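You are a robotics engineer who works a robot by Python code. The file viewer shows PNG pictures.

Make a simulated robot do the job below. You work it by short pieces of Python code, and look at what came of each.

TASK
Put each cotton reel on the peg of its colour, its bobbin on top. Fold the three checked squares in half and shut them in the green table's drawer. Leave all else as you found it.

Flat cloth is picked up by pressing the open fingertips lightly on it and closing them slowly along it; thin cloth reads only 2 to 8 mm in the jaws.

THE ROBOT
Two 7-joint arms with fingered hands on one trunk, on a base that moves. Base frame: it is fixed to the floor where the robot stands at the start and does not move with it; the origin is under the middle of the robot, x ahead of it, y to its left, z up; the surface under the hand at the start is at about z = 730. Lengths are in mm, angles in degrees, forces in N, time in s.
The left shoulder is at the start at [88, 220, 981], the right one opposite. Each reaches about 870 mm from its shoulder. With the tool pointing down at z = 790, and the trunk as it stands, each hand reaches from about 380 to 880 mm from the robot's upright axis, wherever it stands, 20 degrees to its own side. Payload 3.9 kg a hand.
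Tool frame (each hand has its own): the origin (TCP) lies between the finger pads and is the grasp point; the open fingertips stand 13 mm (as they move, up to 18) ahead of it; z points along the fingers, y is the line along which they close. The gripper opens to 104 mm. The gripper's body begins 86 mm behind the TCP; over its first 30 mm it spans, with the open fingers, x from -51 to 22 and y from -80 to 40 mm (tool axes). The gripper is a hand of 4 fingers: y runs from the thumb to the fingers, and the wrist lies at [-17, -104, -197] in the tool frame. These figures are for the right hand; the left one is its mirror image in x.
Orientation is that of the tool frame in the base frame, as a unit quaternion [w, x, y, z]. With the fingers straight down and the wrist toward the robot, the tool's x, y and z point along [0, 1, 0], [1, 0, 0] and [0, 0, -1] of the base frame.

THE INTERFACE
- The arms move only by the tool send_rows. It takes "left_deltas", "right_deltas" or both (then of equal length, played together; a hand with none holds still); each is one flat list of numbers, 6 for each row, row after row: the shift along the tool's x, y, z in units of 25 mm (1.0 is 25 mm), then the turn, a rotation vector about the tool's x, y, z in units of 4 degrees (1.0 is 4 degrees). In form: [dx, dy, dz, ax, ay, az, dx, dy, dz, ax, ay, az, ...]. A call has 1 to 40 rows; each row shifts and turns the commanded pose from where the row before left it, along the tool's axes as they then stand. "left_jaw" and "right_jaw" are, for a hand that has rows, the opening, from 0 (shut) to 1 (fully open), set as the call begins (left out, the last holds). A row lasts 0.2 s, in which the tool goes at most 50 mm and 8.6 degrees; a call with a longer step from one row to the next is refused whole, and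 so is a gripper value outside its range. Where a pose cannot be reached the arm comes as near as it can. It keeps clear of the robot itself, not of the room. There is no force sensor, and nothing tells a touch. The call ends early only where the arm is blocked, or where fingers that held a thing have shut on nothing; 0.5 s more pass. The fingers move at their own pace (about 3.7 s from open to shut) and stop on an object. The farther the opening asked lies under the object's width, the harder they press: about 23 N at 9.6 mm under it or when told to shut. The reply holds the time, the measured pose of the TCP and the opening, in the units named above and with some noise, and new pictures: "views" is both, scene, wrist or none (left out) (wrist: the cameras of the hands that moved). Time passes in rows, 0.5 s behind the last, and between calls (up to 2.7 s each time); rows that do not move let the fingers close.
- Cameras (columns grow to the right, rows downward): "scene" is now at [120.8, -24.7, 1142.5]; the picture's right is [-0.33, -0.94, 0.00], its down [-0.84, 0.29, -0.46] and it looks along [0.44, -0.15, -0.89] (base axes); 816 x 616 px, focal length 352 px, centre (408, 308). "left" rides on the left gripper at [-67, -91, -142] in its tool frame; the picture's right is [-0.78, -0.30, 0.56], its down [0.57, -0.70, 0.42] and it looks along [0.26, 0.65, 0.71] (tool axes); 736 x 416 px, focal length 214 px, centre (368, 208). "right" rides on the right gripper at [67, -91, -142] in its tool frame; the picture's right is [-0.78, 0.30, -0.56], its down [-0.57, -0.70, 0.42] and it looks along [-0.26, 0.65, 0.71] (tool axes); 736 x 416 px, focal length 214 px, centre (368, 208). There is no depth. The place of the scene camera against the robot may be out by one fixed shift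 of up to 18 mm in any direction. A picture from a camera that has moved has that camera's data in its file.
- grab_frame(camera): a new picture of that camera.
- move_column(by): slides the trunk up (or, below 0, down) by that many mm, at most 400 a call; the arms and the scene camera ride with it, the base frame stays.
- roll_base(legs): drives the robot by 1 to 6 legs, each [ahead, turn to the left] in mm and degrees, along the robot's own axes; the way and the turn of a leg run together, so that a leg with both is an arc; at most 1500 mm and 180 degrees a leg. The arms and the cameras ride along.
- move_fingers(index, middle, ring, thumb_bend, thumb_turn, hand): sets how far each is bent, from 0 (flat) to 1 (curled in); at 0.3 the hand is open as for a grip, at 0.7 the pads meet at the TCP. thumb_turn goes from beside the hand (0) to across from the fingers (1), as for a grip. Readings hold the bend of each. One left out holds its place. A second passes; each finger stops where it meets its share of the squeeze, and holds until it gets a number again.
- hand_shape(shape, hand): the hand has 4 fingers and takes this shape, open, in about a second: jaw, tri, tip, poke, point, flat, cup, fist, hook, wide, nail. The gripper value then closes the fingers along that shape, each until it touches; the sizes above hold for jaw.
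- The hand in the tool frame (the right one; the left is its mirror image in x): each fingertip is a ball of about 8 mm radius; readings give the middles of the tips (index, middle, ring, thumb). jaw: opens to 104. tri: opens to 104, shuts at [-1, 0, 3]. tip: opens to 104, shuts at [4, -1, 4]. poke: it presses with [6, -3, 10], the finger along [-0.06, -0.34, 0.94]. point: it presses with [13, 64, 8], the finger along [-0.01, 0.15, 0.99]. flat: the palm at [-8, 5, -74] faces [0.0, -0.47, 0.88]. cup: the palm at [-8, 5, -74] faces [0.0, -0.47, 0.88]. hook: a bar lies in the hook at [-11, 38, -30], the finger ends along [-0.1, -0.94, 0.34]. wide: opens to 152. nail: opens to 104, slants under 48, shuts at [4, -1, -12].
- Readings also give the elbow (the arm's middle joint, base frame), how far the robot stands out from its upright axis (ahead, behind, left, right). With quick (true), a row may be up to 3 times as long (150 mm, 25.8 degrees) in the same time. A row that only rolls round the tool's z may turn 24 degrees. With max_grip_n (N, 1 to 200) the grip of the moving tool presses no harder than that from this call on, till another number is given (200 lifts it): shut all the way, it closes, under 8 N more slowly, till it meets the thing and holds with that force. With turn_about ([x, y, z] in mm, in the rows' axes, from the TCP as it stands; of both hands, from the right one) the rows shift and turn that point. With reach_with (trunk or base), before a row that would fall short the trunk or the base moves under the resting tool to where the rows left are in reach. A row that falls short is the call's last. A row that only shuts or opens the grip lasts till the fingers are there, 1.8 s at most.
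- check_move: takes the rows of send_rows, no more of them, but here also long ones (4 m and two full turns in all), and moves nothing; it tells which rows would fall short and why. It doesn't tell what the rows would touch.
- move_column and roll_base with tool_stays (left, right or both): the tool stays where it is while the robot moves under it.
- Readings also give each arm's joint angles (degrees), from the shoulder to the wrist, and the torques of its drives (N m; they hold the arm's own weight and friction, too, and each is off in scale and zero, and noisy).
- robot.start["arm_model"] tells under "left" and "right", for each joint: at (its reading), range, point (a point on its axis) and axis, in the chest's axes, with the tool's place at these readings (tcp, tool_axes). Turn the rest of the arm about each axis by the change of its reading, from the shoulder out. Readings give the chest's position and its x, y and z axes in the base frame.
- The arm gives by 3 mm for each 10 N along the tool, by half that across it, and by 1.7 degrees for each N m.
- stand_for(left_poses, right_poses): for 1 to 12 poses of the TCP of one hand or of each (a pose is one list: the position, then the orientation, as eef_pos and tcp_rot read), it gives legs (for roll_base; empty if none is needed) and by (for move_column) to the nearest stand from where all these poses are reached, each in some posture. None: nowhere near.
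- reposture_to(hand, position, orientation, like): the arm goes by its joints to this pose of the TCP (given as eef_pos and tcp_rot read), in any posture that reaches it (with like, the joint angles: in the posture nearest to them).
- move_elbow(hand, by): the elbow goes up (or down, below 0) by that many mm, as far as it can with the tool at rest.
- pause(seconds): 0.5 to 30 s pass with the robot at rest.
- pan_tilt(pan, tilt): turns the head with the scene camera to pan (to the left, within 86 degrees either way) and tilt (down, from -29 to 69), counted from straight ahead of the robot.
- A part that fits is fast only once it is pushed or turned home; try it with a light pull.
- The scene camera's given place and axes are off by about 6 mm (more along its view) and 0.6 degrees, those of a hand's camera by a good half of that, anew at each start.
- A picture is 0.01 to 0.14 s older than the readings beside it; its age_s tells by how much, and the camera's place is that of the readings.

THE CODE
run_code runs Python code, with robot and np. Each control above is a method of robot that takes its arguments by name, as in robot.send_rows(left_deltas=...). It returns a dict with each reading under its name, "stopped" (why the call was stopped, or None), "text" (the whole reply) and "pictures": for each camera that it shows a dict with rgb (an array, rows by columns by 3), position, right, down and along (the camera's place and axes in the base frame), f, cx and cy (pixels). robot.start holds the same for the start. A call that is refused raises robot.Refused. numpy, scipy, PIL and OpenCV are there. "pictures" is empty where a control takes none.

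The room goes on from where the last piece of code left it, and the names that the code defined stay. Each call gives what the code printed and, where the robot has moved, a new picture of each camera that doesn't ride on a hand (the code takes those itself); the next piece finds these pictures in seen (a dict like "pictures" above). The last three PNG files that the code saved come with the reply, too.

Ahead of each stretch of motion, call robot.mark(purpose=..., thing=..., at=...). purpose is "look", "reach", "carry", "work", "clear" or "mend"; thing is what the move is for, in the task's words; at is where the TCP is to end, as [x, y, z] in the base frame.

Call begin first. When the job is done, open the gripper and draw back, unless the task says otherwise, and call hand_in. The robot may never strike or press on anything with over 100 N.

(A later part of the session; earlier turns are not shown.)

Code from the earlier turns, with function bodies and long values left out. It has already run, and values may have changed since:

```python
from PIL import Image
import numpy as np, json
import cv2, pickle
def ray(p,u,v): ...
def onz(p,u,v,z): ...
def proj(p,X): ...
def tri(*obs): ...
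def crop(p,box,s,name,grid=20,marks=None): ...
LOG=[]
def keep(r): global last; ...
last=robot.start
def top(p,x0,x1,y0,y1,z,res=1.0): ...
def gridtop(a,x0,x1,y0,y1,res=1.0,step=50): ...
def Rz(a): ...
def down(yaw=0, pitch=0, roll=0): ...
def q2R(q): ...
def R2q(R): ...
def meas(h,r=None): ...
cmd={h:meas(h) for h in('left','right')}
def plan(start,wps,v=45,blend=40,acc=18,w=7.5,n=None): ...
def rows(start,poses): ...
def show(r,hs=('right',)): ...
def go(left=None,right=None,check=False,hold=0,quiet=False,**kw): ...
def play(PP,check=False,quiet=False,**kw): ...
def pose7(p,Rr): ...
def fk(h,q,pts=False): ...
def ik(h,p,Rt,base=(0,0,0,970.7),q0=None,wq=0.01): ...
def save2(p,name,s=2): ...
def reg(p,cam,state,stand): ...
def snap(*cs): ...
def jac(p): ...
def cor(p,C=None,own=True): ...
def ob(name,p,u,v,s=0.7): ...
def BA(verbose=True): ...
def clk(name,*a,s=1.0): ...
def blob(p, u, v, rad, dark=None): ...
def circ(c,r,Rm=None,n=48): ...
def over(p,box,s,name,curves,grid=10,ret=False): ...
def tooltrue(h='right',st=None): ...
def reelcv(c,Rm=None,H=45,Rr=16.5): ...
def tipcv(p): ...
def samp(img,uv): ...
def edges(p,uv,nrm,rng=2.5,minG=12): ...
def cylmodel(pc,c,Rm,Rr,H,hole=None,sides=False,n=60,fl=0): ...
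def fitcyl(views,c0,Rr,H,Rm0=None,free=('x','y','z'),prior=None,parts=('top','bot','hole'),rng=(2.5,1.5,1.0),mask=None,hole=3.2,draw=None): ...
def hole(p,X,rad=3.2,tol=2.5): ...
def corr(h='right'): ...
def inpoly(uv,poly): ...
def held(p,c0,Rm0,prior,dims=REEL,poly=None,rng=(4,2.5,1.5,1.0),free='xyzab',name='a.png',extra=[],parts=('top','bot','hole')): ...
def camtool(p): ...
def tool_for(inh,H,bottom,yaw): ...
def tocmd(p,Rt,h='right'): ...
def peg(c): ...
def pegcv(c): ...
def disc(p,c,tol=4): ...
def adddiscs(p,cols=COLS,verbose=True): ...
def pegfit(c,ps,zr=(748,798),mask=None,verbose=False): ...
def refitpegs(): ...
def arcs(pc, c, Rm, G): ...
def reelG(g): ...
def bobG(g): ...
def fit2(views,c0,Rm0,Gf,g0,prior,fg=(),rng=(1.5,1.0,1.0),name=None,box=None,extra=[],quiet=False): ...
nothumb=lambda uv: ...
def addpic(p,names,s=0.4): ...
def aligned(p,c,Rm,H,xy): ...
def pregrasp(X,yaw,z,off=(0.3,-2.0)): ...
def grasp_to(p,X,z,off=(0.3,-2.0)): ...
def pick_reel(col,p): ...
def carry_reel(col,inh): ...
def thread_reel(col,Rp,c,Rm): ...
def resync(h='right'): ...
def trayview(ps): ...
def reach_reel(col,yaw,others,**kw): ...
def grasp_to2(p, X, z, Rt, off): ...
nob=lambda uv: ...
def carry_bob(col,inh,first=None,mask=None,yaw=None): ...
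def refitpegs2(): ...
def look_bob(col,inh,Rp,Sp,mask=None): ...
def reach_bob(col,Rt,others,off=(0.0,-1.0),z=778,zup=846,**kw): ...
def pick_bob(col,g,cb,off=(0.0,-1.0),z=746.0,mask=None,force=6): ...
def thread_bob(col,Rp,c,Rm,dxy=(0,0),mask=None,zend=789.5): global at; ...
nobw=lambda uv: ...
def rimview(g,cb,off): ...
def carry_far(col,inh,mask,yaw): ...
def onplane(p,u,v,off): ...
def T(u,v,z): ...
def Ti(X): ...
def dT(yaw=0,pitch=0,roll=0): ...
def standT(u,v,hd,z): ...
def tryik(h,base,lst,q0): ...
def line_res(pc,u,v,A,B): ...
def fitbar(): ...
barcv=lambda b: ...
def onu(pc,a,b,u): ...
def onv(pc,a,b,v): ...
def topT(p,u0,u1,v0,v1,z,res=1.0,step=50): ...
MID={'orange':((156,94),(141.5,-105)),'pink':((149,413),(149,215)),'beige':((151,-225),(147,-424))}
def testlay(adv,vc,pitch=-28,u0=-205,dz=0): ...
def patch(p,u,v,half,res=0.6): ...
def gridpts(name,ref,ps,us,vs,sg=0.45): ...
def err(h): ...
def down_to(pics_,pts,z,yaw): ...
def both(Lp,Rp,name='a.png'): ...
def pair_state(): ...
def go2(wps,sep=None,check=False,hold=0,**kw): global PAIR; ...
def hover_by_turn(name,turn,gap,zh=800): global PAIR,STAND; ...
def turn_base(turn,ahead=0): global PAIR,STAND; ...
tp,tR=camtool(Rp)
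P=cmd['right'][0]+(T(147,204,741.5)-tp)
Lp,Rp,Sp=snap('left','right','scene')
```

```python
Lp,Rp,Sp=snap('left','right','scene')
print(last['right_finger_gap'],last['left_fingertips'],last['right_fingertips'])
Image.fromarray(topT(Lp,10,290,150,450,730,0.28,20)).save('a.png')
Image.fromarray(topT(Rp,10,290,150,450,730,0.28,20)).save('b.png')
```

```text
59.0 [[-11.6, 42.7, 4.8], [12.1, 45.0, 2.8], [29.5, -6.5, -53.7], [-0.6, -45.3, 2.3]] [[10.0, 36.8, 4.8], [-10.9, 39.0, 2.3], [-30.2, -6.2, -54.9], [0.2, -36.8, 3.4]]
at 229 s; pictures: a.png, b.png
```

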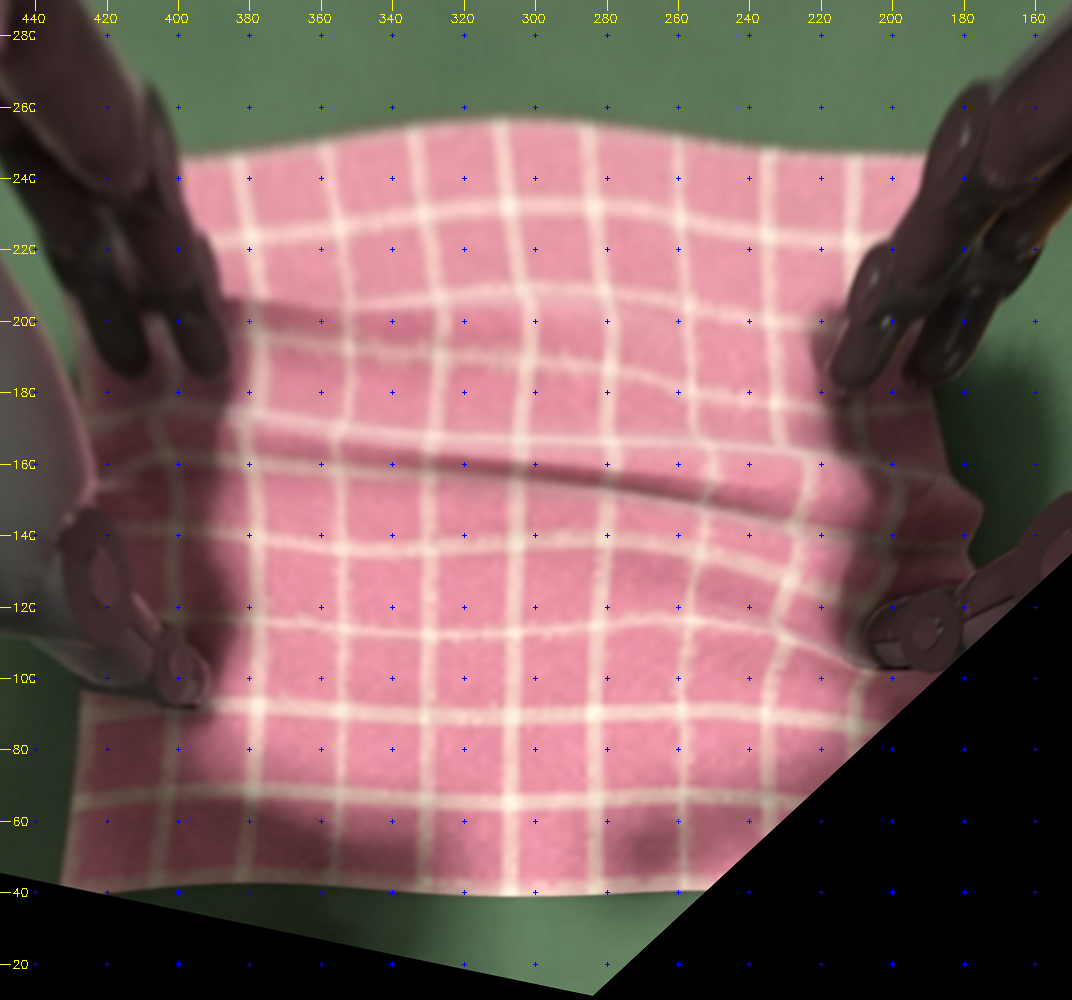

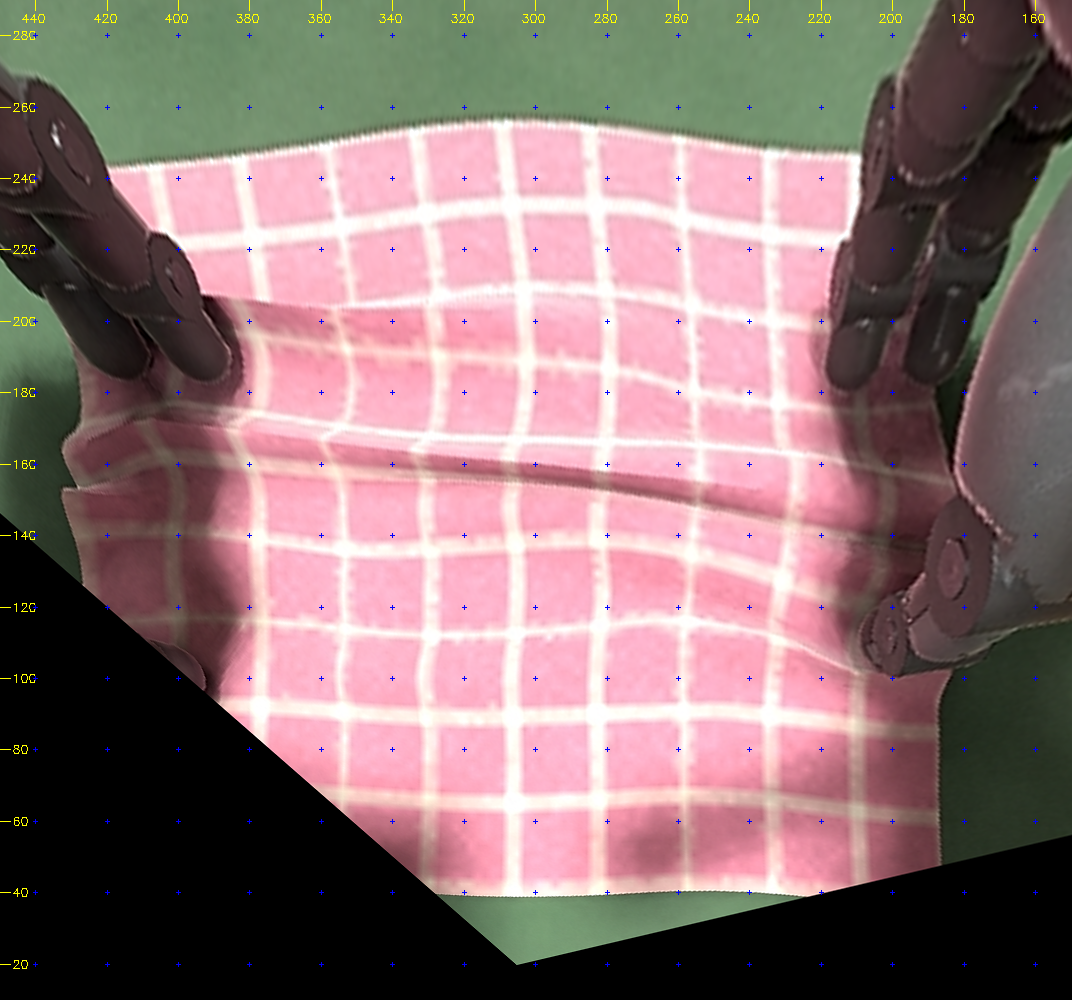

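```python
r=robot.grab_frame(camera='right'); print(r['text'][:1500])
print(last['text'])
```

```text
taken
clock: 228.9
left_eef_pos: [538.2, 273.4, 742.4]
left_tcp_rot: [0.0, 0.722, 0.692, 0.0]
left_finger_gap: 73.1
left_shape: tri
left_bend: [0.42, 0.42, 0.95, 0.42, 0.99]
left_fingertips: [[-11.6, 42.7, 4.8], [12.1, 45.0, 2.8], [29.5, -6.5, -53.7], [-0.6, -45.3, 2.3]]
left_joint angles: [63.6, 45.4, -62.2, 66.2, 62.9, -49.5, 25.1]
left_joint torques: [22.12, 7.77, 5.27, 1.7, -0.9, 0.62, 0.03]
left_elbow: [85.9, 335.9, 965.1]
right_eef_pos: [527.2, 74.5, 741.5]
right_tcp_rot: [0.007, 0.731, 0.682, -0.002]
right_finger_gap: 59.0
right_shape: tri
right_bend: [0.47, 0.46, 0.96, 0.48, 1.0]
right_fingertips: [[10.0, 36.8, 4.8], [-10.9, 39.0, 2.3], [-30.2, -6.2, -54.9], [0.2, -36.8, 3.4]]
right_joint angles: [63.4, 6.6, -50.6, 55.4, 18.1, -77.5, 67.8]
right_joint torques: [24.88, 2.98, 4.03, 7.36, -1.44, 0.38, -0.01]
right_elbow: [190.0, -193.1, 906.0]
left joints allow a turn about the tool's z of: [30.0, -30.0]
right joints allow a turn about the tool's z of: [30.0, -80.0]
trunk travel left (down, up): [-474.0, 466.0]
robot x, y, heading: [-184.5, -73.8, 9.7]
stands out: [850.0, 240.0, 430.0, 290.0]
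chest position: [-182.5, -75.8, 1021.6]
chest axes: [[0.9854, 0.1703, 0.0003], [-0.1703, 0.9854, 0.0], [-0.0003, 0.0, 1.0]]
head pan, tilt: [0.1, 50.0]
at 229 s; pictures: none, as the robot has not moved
```

```python
W={}
for h,p in(('left',Lp),('right',Rp)):
    tp,tR=camtool(p); print(h,Ti(tp),np.degrees((tR*dT(0).inv()).as_rotvec()))
    tips=np.array(last[h+'_fingertips']); print(np.round([Ti(tp+tR.apply(t)) for t in tips],1))
    e=meas(h)[0]-cmd[h][0]
    P=cmd[h][0]+[0,0,741.2-(Ti(tp)[2]-e[2])]; Q=dT(0,2)*tR.inv()*meas(h)[1]
    W[h]=[(P,Q,4)]; print(P-cmd[h][0],np.degrees((Q*cmd[h][1].inv()).as_rotvec()))
```

```text
left [143.99 399.14 743.48] [-0.09 -0.15  1.49]
[[187.  388.6 738.8]
 [188.7 412.4 740.8]
 [136.6 428.5 797.1]
 [ 98.7 397.4 741.1]]
[ 0.   0.  -1.1] [ 0.11 -2.07 -1.71]
right [146.84 204.13 743.08] [-0.22 -0.11  0.13]
[[183.6 214.2 738.3]
 [185.9 193.3 740.9]
 [140.6 174.1 798.1]
 [110.1 204.2 739.6]]
[ 0.    0.   -1.67] [-0.14 -1.97  0.05]
at 229 s; pictures: none, as the robot has not moved
```

```python
robot.mark(purpose="mend",thing="pink checked square",at=list(T(147,204,741)))
for h,p in(('left',Lp),('right',Rp)):
    P=W[h][0][0]+[0,0,-1.2]; Q=dT(0,2)*dT(0).inv()*cmd[h][1]; W[h]=[(P,Q,4)]
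r=go(**W,blend=0,quiet=True)
for h in cmd: print(h,Ti(tooltrue(h)[0]),err(h),last[h+'_finger_gap'],last[h+'_fingertips'])
r=go(left=[(cmd['left'][0],None)],right=[(cmd['right'][0],None)],hold=3,left_jaw=93/104,right_jaw=80/104,quiet=True)
for h in cmd: print(h,Ti(tooltrue(h)[0]),err(h),last[h+'_finger_gap'],last[h+'_fingertips'])
Lp,Rp,Sp=snap('left','right','scene')
Image.fromarray(topT(Lp,10,290,150,450,730,0.28,20)).save('b.png')
Image.fromarray(topT(Rp,10,290,150,450,730,0.28,20)).save('c.png')
both(Lp,Rp)
```

```text
left [143.73 398.28 743.89] [-1.07 -0.03  3.88] 73.8 [[-11.6, 42.7, 4.8], [11.3, 44.6, 3.6], [29.5, -6.5, -53.7], [-0.6, -45.3, 2.3]]
right [146.34 204.07 744.14] [-1.39 -0.07  4.08] 58.4 [[10.0, 36.8, 4.8], [-10.9, 39.0, 2.3], [-30.2, -6.2, -54.9], [0.2, -36.8, 3.4]]
left [142.84 398.12 742.09] [-1.96 -0.2   2.08] 89.4 [[-11.5, 54.5, 4.6], [11.4, 54.5, 2.5], [29.5, -6.5, -53.7], [0.3, -55.7, 2.6]]
right [146.29 203.37 742.75] [-1.44 -0.78  2.68] 78.0 [[10.1, 47.0, 3.7], [-10.8, 47.1, 3.2], [-29.9, -6.6, -54.1], [-0.4, -50.4, 1.5]]
at 232 s; pictures: scene, b.png, c.png, a.png
```

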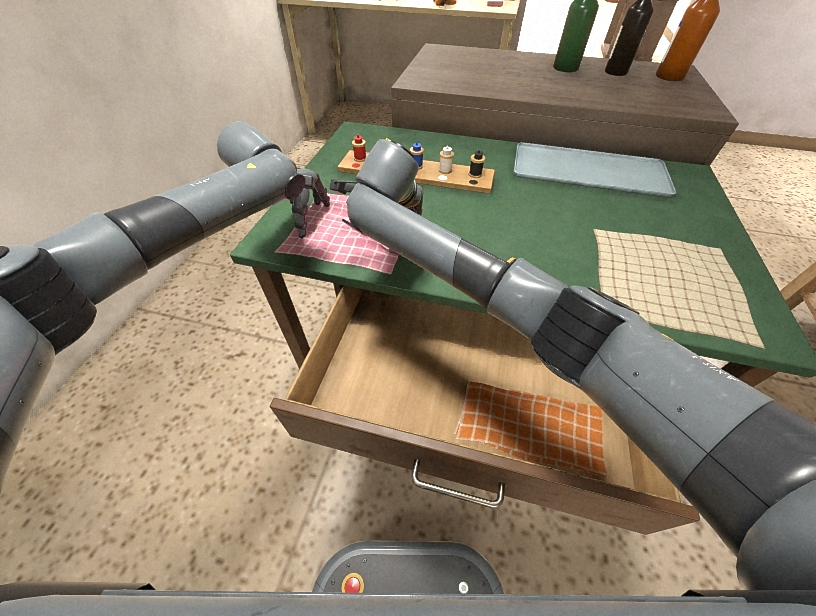

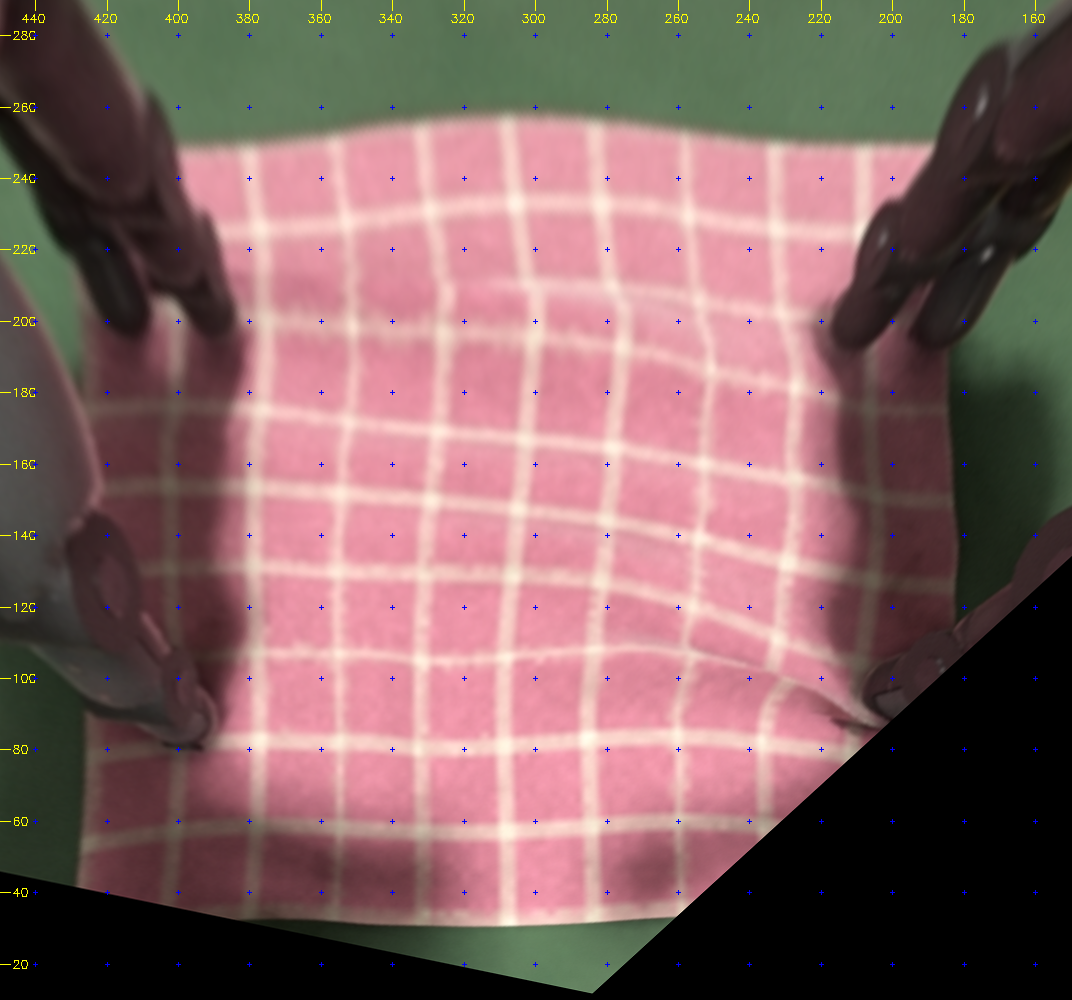

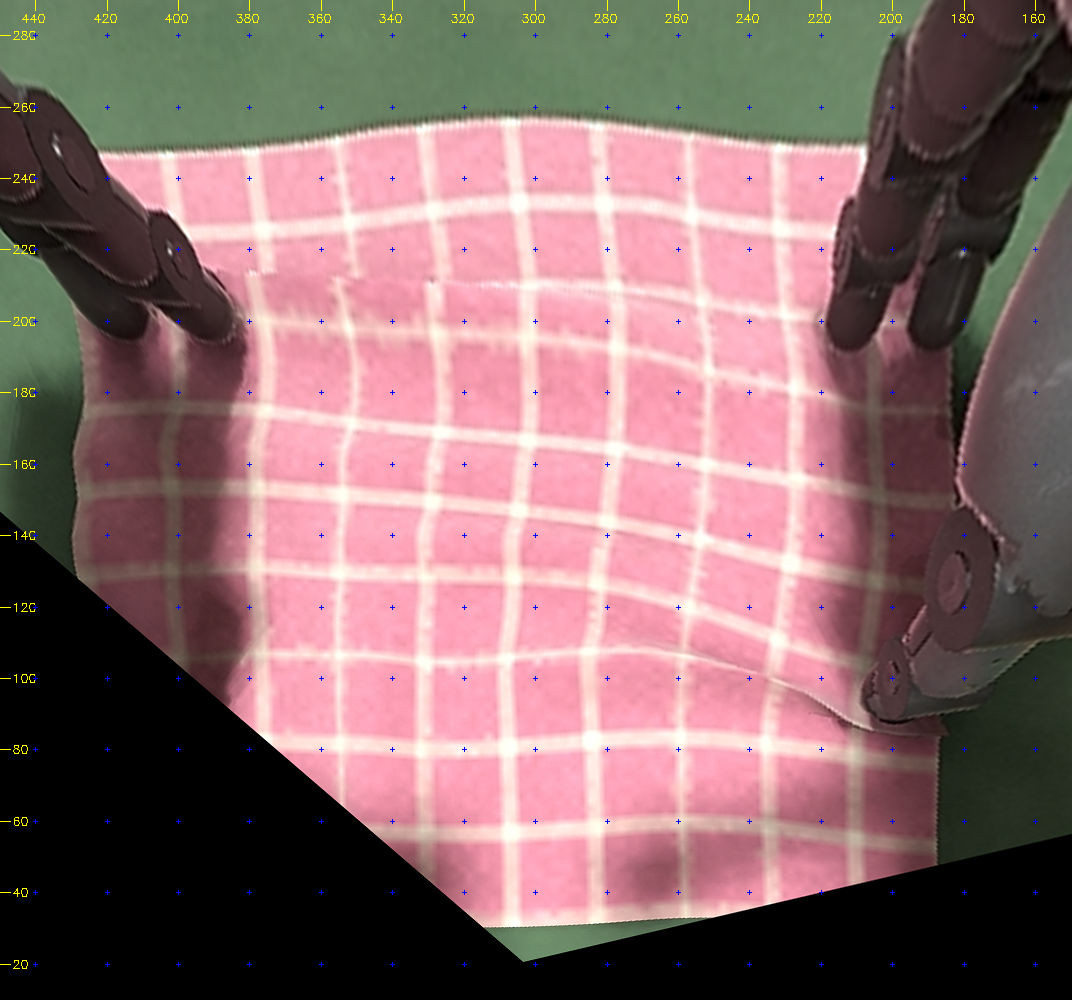

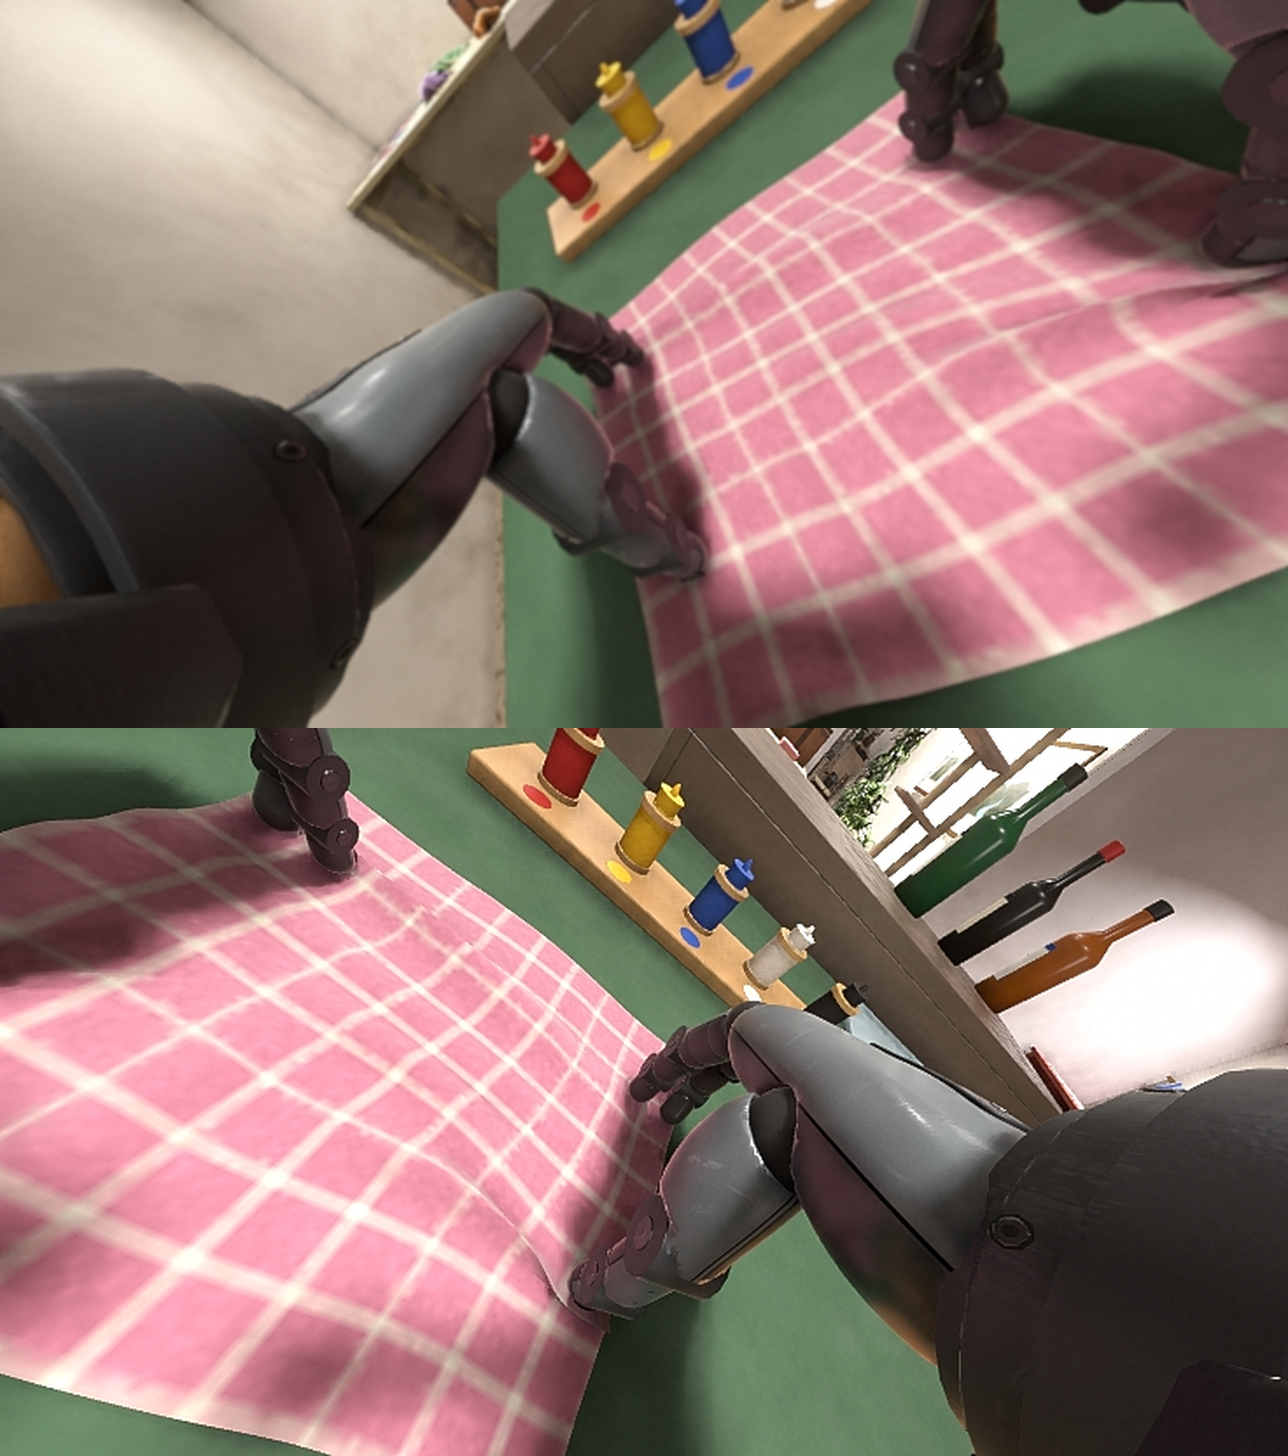

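```python
W={}
for h,p,(u,v) in(('left',Lp,(151,401)),('right',Rp,(125,210))):
    tp,tR=camtool(p); m=meas(h)
    P=m[0]+(T(u,v,753)-tp); Q=dT(-6,2)*tR.inv()*m[1]
    W[h]=[(cmd[h][0]+[0,0,13],None,8),(P,Q,8)]
r=go(**W,blend=5,check=True)
if 'every row' in r['text']:
    robot.mark(purpose="mend",thing="pink checked square",at=list(T(125,210,753)))
    go(left=[W['left'][0]],right=[W['right'][0]],quiet=True)
    r=go(left=[W['left'][1]],right=[W['right'][1]],hold=5,left_jaw=31/104,right_jaw=31/104,quiet=True)
    for h in cmd: print(h,Ti(tooltrue(h)[0]),err(h),last[h+'_finger_gap'],last[h+'_fingertips'])
    Lp,Rp,Sp=snap('left','right','scene')
    Image.fromarray(topT(Lp,10,290,150,450,730,0.28,20)).save('b.png')
    Image.fromarray(topT(Rp,10,290,150,450,730,0.28,20)).save('c.png')
    both(Lp,Rp)
```

```text
5 rows: every row is in reach
left fingertips at the last pose, as now bent (base frame): [[596.0, 254.0, 750.0], [601.0, 276.0, 751.0], [542.0, 306.0, 806.0], [491.0, 284.0, 748.0]]
right fingertips at the last pose, as now bent (base frame): [[554.0, 84.0, 749.0], [550.0, 63.0, 750.0], [491.0, 54.0, 805.0], [456.0, 91.0, 747.0]]
left [150.9  400.88 752.83] [-0.14 -0.17 -0.21] 31.2 [[-8.9, 23.1, 4.0], [10.8, 22.8, 3.7], [29.5, -6.5, -53.7], [-0.3, -24.6, 3.1]]
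right [124.7  209.86 752.31] [-0.37  0.06 -0.65] 30.4 [[8.6, 24.4, 3.5], [-10.2, 22.6, 4.1], [-29.9, -6.6, -54.1], [0.3, -23.8, 3.2]]
at 235 s; pictures: scene, b.png, c.png, a.png
```

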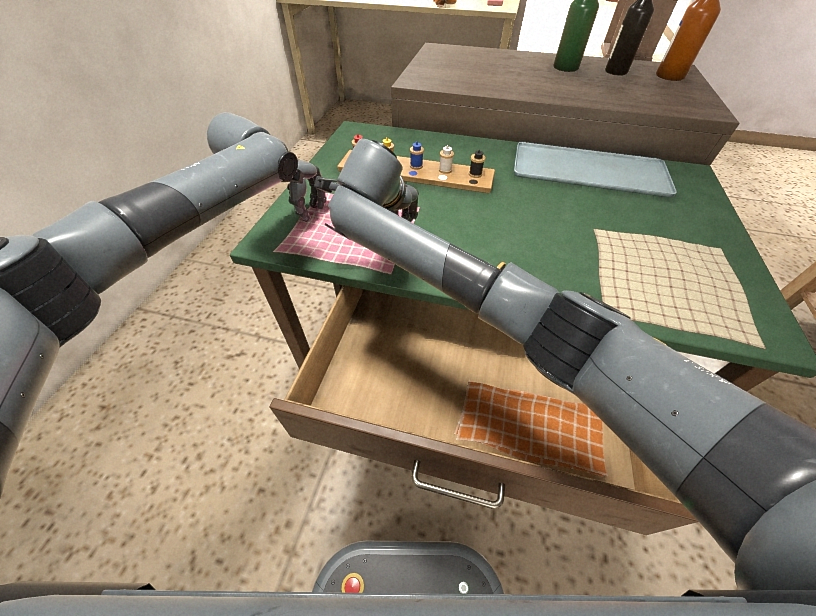

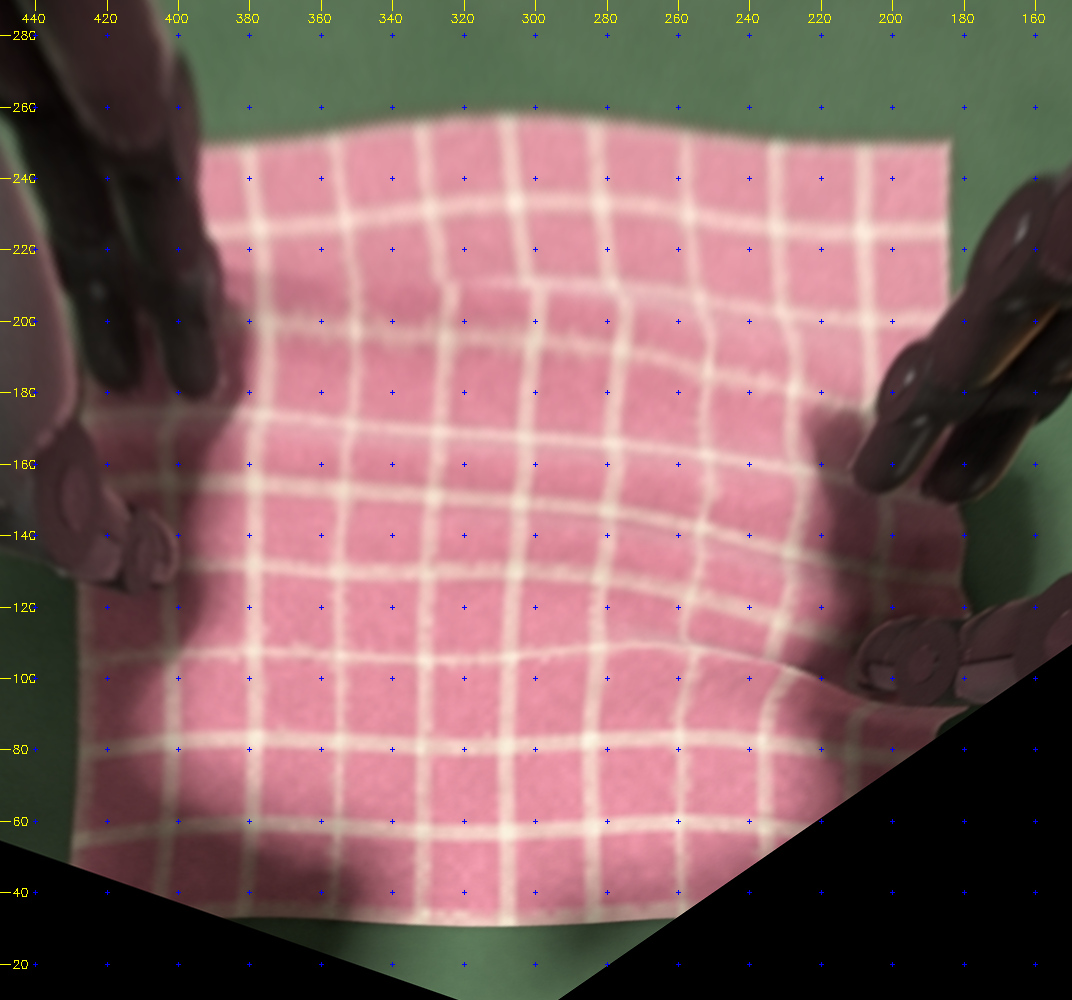

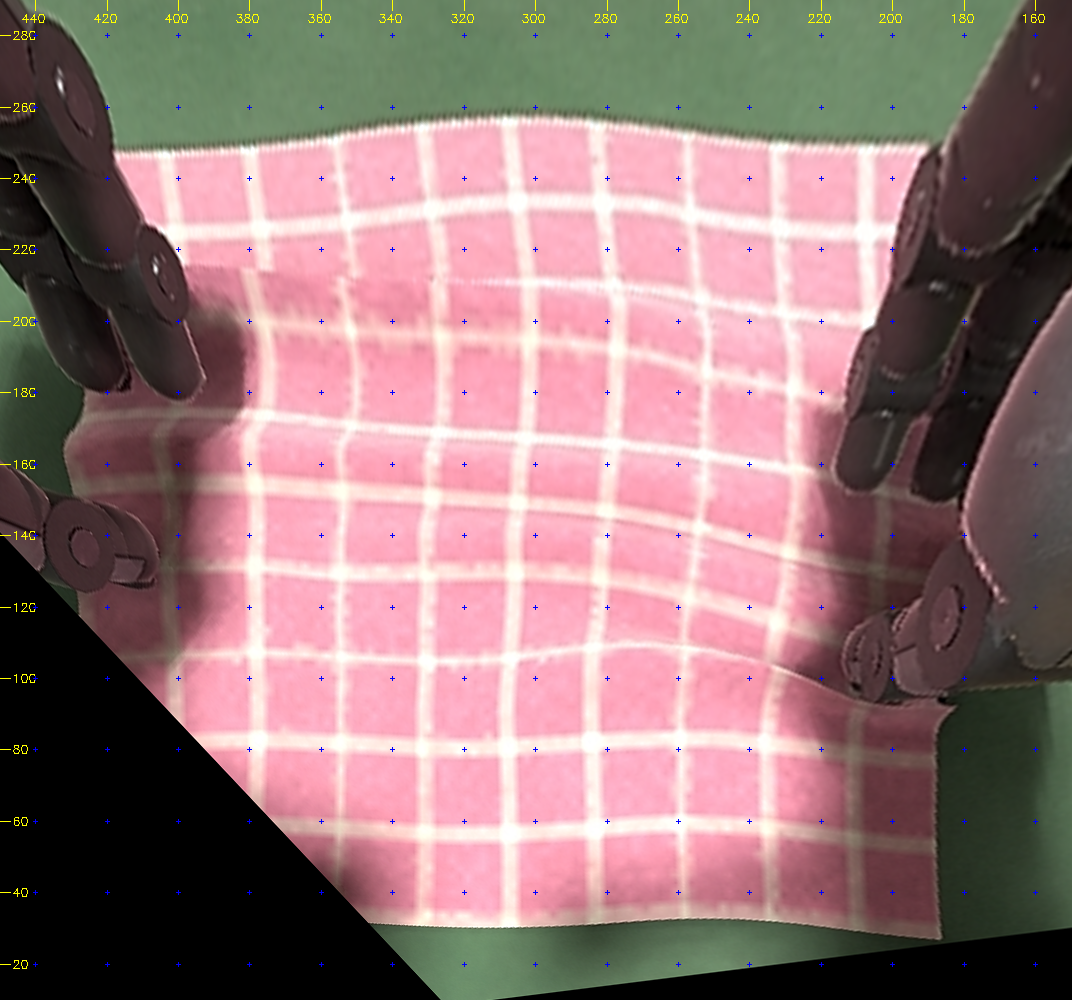

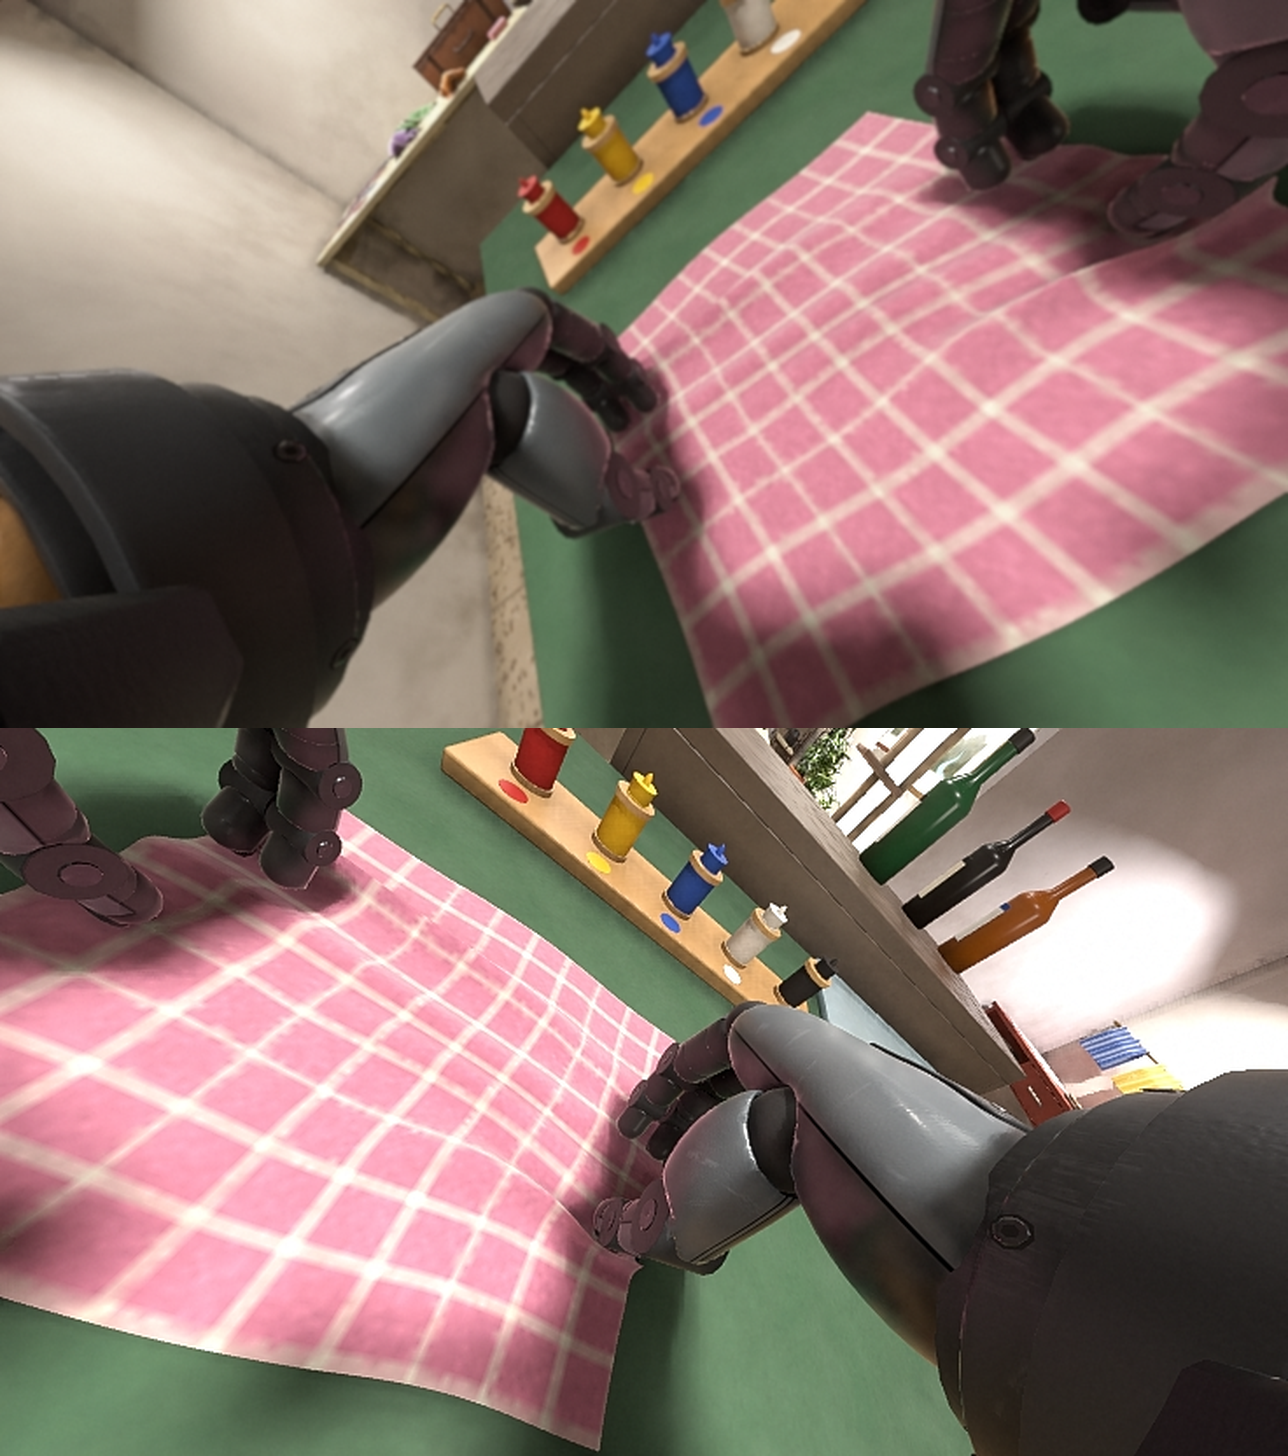

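```python
seenc=None
for p in LOG[-95:]:
    st=p['state']
    if st['clock']==seenc: continue
    seenc=st['clock']
    s=f"{p['id']} t{st['clock']}"
    for h in('left','right'):
        tp,tR=tooltrue(h,st); s+=f" | {h[0]} {np.round(Ti(tp),1)} g{st[h+'_finger_gap']} {[st[h+'_fingertips'][i][1:] for i in (0,1,3)]}"
    print(s)
```

```text
44 t89.3 | l [201.4 688.1 929.7] g103.7 [[59.1, 2.5], [59.7, 3.8], [-60.1, 0.9]] | r [537.8 -61.  774.8] g8.7 [[14.2, 4.6], [10.0, 4.0], [-17.5, 2.4]]
45 t92.4 | l [201.5 688.  929.7] g103.7 [[59.1, 2.5], [59.7, 3.8], [-60.1, 0.9]] | r [400.4 228.8 840.2] g8.2 [[14.2, 4.6], [10.0, 4.0], [-16.7, 2.9]]
47 t94.0 | l [201.4 688.2 929.6] g103.7 [[59.1, 2.5], [59.7, 3.8], [-60.1, 0.9]] | r [399.8 228.6 805.9] g8.2 [[12.9, 3.6], [8.9, 3.5], [-16.7, 2.9]]
48 t98.9 | l [201.5 688.  929.6] g103.7 [[59.1, 2.5], [59.7, 3.8], [-60.1, 0.9]] | r [500.5 -43.6 776. ] g39.6 [[27.7, 4.2], [27.4, 3.3], [-27.4, 2.5]]
49 t101.9 | l [201.2 688.1 929.7] g103.7 [[59.1, 2.5], [59.7, 3.8], [-60.1, 0.9]] | r [498.8 -42.  746.6] g11.8 [[12.3, 3.5], [10.8, 4.2], [-16.8, 3.2]]
50 t104.5 | l [201.6 688.1 929.6] g103.7 [[59.1, 2.5], [59.7, 3.8], [-60.1, 0.9]] | r [400.3  79.5 840.1] g11.6 [[12.7, 3.9], [10.8, 4.2], [-16.8, 3.2]]
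52 t106.6 | l [201.3 688.2 929.6] g103.7 [[59.1, 2.5], [59.7, 3.8], [-60.1, 0.9]] | r [400.5  78.8 803. ] g11.4 [[13.6, 4.4], [10.8, 4.2], [-16.9, 3.3]]
53 t111.2 | l [201.5 688.1 929.6] g103.7 [[59.1, 2.5], [59.7, 3.8], [-60.1, 0.9]] | r [ 463.9 -204.5  777.3] g34.8 [[25.9, 3.3], [25.9, 4.0], [-26.9, 3.4]]
54 t114.3 | l [200.9 688.2 929.8] g103.7 [[59.1, 2.5], [59.7, 3.8], [-60.1, 0.9]] | r [ 464.8 -205.5  747.7] g3.2 [[11.7, 5.0], [10.3, 4.1], [-17.1, 4.3]]
55 t115.6 | l [202.2 686.9 929.6] g103.7 [[59.1, 2.5], [59.7, 3.8], [-60.1, 0.9]] | r [ 464.6 -206.1  769.4] g3.6 [[13.2, 5.2], [10.7, 3.8], [-17.1, 4.3]]
56 t118.9 | l [201.9 687.8 929.9] g103.7 [[59.1, 2.5], [59.7, 3.8], [-60.1, 0.9]] | r [400.1 155.1 841.8] g4.8 [[12.0, 5.2], [10.1, 3.7], [-16.8, 4.1]]
58 t120.8 | l [201.9 687.9 929.9] g103.7 [[59.1, 2.5], [59.7, 3.8], [-60.1, 0.9]] | r [400.5 154.7 805.1] g4.9 [[12.0, 5.2], [10.1, 3.7], [-16.8, 4.1]]
59 t126.2 | l [ 87.1 765.5 930.2] g103.7 [[59.1, 2.5], [59.7, 3.8], [-60.1, 0.9]] | r [412.2 128.2 852.9] g31.9 [[25.4, 4.2], [24.4, 4.2], [-25.9, 3.1]]
61 t130.6 | l [ 87.2 765.4 930.2] g103.7 [[59.1, 2.5], [59.7, 3.8], [-60.1, 0.9]] | r [ 587.9 -122.9  777.1] g31.9 [[25.4, 4.2], [24.4, 4.2], [-25.9, 3.1]]
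62 t133.5 | l [ 86.6 765.6 930. ] g103.7 [[59.1, 2.5], [59.7, 3.8], [-60.1, 0.9]] | r [ 588.4 -123.6  747.4] g7.5 [[11.7, 5.2], [11.2, 4.0], [-17.8, 3.4]]
63 t138.1 | l [ 87.2 765.5 930. ] g103.7 [[59.1, 2.5], [59.7, 3.8], [-60.1, 0.9]] | r [397.9 305.2 841.5] g7.4 [[11.7, 5.2], [11.2, 4.0], [-17.2, 3.8]]
65 t140.0 | l [ 87.3 765.3 930.1] g103.7 [[59.1, 2.5], [59.7, 3.8], [-60.1, 0.9]] | r [399.5 305.5 804.9] g7.3 [[11.7, 5.2], [11.2, 4.0], [-17.2, 3.8]]
66 t146.1 | l [ 87.2 765.4 930.1] g103.7 [[59.1, 2.5], [59.7, 3.8], [-60.1, 0.9]] | r [ 588.1 -324.1  777.2] g32.4 [[24.5, 4.0], [23.9, 3.9], [-24.6, 2.9]]
67 t148.9 | l [ 87.  765.4 930.1] g103.7 [[59.1, 2.5], [59.7, 3.8], [-60.1, 0.9]] | r [ 587.8 -325.5  746.9] g11.2 [[11.5, 4.0], [11.3, 3.8], [-17.2, 3.3]]
68 t154.5 | l [ 87.2 765.4 930.1] g103.7 [[59.1, 2.5], [59.7, 3.8], [-60.1, 0.9]] | r [397.9 379.4 841.5] g10.9 [[11.5, 4.0], [11.3, 3.8], [-17.2, 3.3]]
70 t156.3 | l [ 87.1 765.4 930.1] g103.7 [[59.1, 2.5], [59.7, 3.8], [-60.1, 0.9]] | r [399.4 379.7 802.9] g10.7 [[11.5, 4.0], [11.3, 3.8], [-17.2, 3.3]]
71 t157.8 | l [ 87.3 765.4 930.1] g103.7 [[59.1, 2.5], [59.7, 3.8], [-60.1, 0.9]] | r [399.4 379.5 802.4] g36.7 [[27.1, 4.5], [26.7, 4.2], [-28.2, 2.2]]
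72 t159.4 | l [ 87.4 765.3 930.1] g103.7 [[59.1, 2.5], [59.7, 3.8], [-60.1, 0.9]] | r [359.1 315.  869.4] g36.7 [[27.1, 4.5], [26.3, 3.6], [-28.2, 2.2]]
74 t161.5 | l [ 87.3 765.4 930. ] g103.7 [[59.1, 2.5], [59.7, 3.8], [-60.1, 0.9]] | r [359.  315.5 869.2] g36.7 [[27.1, 4.5], [26.3, 3.6], [-28.2, 2.2]]
75 t166.9 | l [-163.1  446.9  930. ] g103.7 [[59.1, 2.5], [59.7, 3.8], [-60.1, 0.9]] | r [-121.2  -77.1  869.5] g36.7 [[27.1, 4.5], [26.3, 3.6], [-28.2, 2.2]]
78 t169.3 | l [-163.2  447.1  929.8] g103.7 [[59.1, 2.5], [59.7, 3.8], [-60.1, 0.9]] | r [-53.9 -13.8 653.7] g30.9 [[23.1, 3.4], [22.0, 3.2], [-23.8, 2.9]]
80 t172.8 | l [-162.5  447.3  929.3] g103.7 [[59.1, 2.5], [59.7, 3.8], [-60.1, 0.9]] | r [-17.  -11.6 629.7] g4.2 [[7.9, 2.8], [8.7, 3.1], [-5.7, 1.7]]
81 t175.5 | l [-162.6  447.   929.4] g103.7 [[59.1, 2.5], [59.7, 3.8], [-60.1, 0.9]] | r [-214.9  -12.1  629.8] g2.9 [[7.9, 2.8], [8.0, 3.2], [-7.1, 2.2]]
82 t177.9 | l [-162.5  447.2  929.5] g103.7 [[59.1, 2.5], [59.7, 3.8], [-60.1, 0.9]] | r [-288.5  -12.2  630.1] g4.2 [[7.2, 2.8], [8.3, 3.2], [-8.3, 1.4]]
83 t183.7 | l [-14.   90.  807.1] g55.5 [[34.7, 4.8], [35.6, 3.6], [-38.0, 3.5]] | r [ -27.5 -105.9  808.8] g54.1 [[35.1, 3.9], [35.4, 4.2], [-36.0, 3.6]]
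86 t185.7 | l [151.1  91.  807.1] g55.5 [[34.7, 4.8], [35.6, 3.6], [-38.0, 3.5]] | r [ 138.  -104.8  807.9] g54.1 [[35.1, 3.9], [35.4, 4.2], [-36.0, 3.6]]
89 t187.4 | l [157.3  92.3 743.4] g55.4 [[34.7, 4.8], [35.8, 2.5], [-38.0, 3.5]] | r [ 141.8 -103.9  742.7] g54.2 [[35.1, 3.9], [35.4, 4.2], [-36.0, 3.6]]
91 t189.5 | l [157.   92.4 742.2] g17.6 [[12.1, 2.0], [13.7, 3.0], [-6.8, -0.6]] | r [ 141.6 -104.2  741.3] g17.9 [[11.4, 2.8], [15.5, 1.4], [-9.1, 0.2]]
93 t192.3 | l [156.1  92.2 743.6] g3.8 [[8.9, 4.6], [5.4, 2.2], [-6.2, 0.8]] | r [ 141.5 -103.3  743.8] g0.0 [[4.1, 3.8], [2.7, 5.1], [-7.8, 4.5]]
96 t194.1 | l [156.9  92.1 790.5] g3.6 [[8.9, 4.6], [5.4, 2.2], [-6.2, 0.8]] | r [ 142.  -104.3  790.3] g0.0 [[2.5, 4.1], [2.7, 5.1], [-8.1, 3.7]]
98 t199.0 | l [-197.4  -20.6  726. ] g3.4 [[8.9, 4.6], [5.4, 2.2], [-5.1, 0.9]] | r [-197.8 -217.9  727.9] g0.0 [[3.5, 4.7], [2.7, 5.1], [-8.1, 3.7]]
101 t202.7 | l [-98.8 -19.9 616.1] g3.4 [[8.9, 4.6], [5.4, 2.2], [-5.1, 0.9]] | r [ -99.5 -216.4  618.2] g0.0 [[3.5, 4.7], [2.7, 5.1], [-8.1, 3.7]]
104 t204.9 | l [-88.8 -19.6 607.6] g24.2 [[17.8, 4.5], [19.0, 4.7], [-19.6, 3.1]] | r [ -89.5 -217.   608. ] g23.4 [[18.6, 3.7], [18.8, 4.6], [-19.9, 2.6]]
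107 t207.2 | l [-99.2 -19.9 699.2] g23.8 [[19.3, 4.0], [19.0, 4.7], [-19.6, 3.1]] | r [-100.4 -217.1  700.4] g23.4 [[18.6, 3.7], [18.8, 4.6], [-19.9, 2.6]]
110 t212.4 | l [148.5 413.1 799.6] g41.0 [[28.1, 3.9], [29.3, 3.8], [-30.3, 3.1]] | r [149.5 215.7 800. ] g42.0 [[28.1, 4.6], [28.9, 4.0], [-29.5, 3.2]]
113 t216.7 | l [149.6 412.1 744.2] g0.0 [[1.9, 4.1], [0.9, 3.1], [-4.7, 3.1]] | r [148.5 216.3 744. ] g0.0 [[3.1, 3.8], [1.6, 3.8], [-9.9, 3.6]]
115 t219.3 | l [148.8 412.6 790.7] g0.0 [[5.2, 3.9], [3.1, 2.5], [-4.7, 3.1]] | r [149.4 214.8 791. ] g0.0 [[3.1, 3.8], [1.6, 3.8], [-9.9, 3.6]]
117 t221.6 | l [144.4 399.3 743.8] g36.7 [[27.6, 4.4], [26.8, 4.3], [-28.2, 3.4]] | r [149.  214.5 791.3] g0.0 [[3.1, 3.8], [1.6, 3.8], [-9.9, 3.6]]
119 t224.1 | l [143.8 398.4 744.5] g0.0 [[3.0, 4.6], [0.8, 3.3], [-11.4, 4.4]] | r [149.  214.7 791.3] g0.0 [[3.1, 3.8], [1.6, 3.8], [-9.9, 3.6]]
124 t225.8 | l [143.9 398.1 744.4] g0.0 [[3.0, 4.6], [0.8, 3.3], [-11.4, 4.4]] | r [146.9 205.  745.6] g0.0 [[3.1, 3.8], [1.6, 3.8], [-9.9, 3.6]]
127 t228.9 | l [144.  399.1 743.5] g73.1 [[42.7, 4.8], [45.0, 2.8], [-45.3, 2.3]] | r [146.8 204.1 743.1] g59.0 [[36.8, 4.8], [39.0, 2.3], [-36.8, 3.4]]
133 t231.6 | l [142.8 398.1 742.1] g89.4 [[54.5, 4.6], [54.5, 2.5], [-55.7, 2.6]] | r [146.3 203.4 742.7] g78.0 [[47.0, 3.7], [47.1, 3.2], [-50.4, 1.5]]
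136 t235.1 | l [150.9 400.9 752.8] g31.2 [[23.1, 4.0], [22.8, 3.7], [-24.6, 3.1]] | r [124.7 209.9 752.3] g30.4 [[24.4, 3.5], [22.6, 4.1], [-23.8, 3.2]]
at 235 s; pictures: none, as the robot has not moved
```

```python
def sideview(p,h,x,y0=-70,y1=50,z0=-50,z1=30,res=0.12):
    tp,tR=tooltrue(h,p['state']); pc=cor(p)
    Z,Y=np.meshgrid(np.arange(z0,z1,res),np.arange(y0,y1,res),indexing='ij')
    P=tp+tR.apply(np.stack([np.full_like(Y,x),Y,Z],-1).reshape(-1,3)); uv=(proj(pc,P)-0.5).reshape(*Y.shape,2).astype(np.float32)
    a=cv2.remap(p['rgb'],uv[...,0],uv[...,1],cv2.INTER_CUBIC); a=(255*(a/255.)**0.6).astype(np.uint8)
    for y in range(y0,y1,10):
        for z in range(z0,z1,10): cv2.drawMarker(a,(int((y-y0)/res),int((z-z0)/res)),(0,0,255),cv2.MARKER_CROSS,7,1)
        cv2.putText(a,str(y),(int((y-y0)/res)-10,14),cv2.FONT_HERSHEY_SIMPLEX,0.45,(255,255,0),1)
    for z in range(z0,z1,10): cv2.putText(a,str(z),(2,int((z-z0)/res)+4),cv2.FONT_HERSHEY_SIMPLEX,0.45,(255,255,0),1)
    for t in p['state'][h+'_fingertips']: cv2.circle(a,(int((t[1]-y0)/res),int((t[2]-z0)/res)),int(8/res),(0,255,0),1)
    return a
print([(i,LOG[i]['cam']) for i in (91,92,93,94,96,97,115,116,124,125,136,137)])
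Image.fromarray(np.vstack([np.hstack([sideview(LOG[97],'left',-8),sideview(LOG[116],'left',-8)]),np.hstack([sideview(LOG[125],'left',-8),sideview(LOG[137],'left',-8)])])).save('a.png')
```

```text
[(91, 'left'), (92, 'right'), (93, 'left'), (94, 'right'), (96, 'left'), (97, 'right'), (115, 'left'), (116, 'right'), (124, 'left'), (125, 'right'), (136, 'left'), (137, 'right')]
at 235 s; pictures: a.png
```

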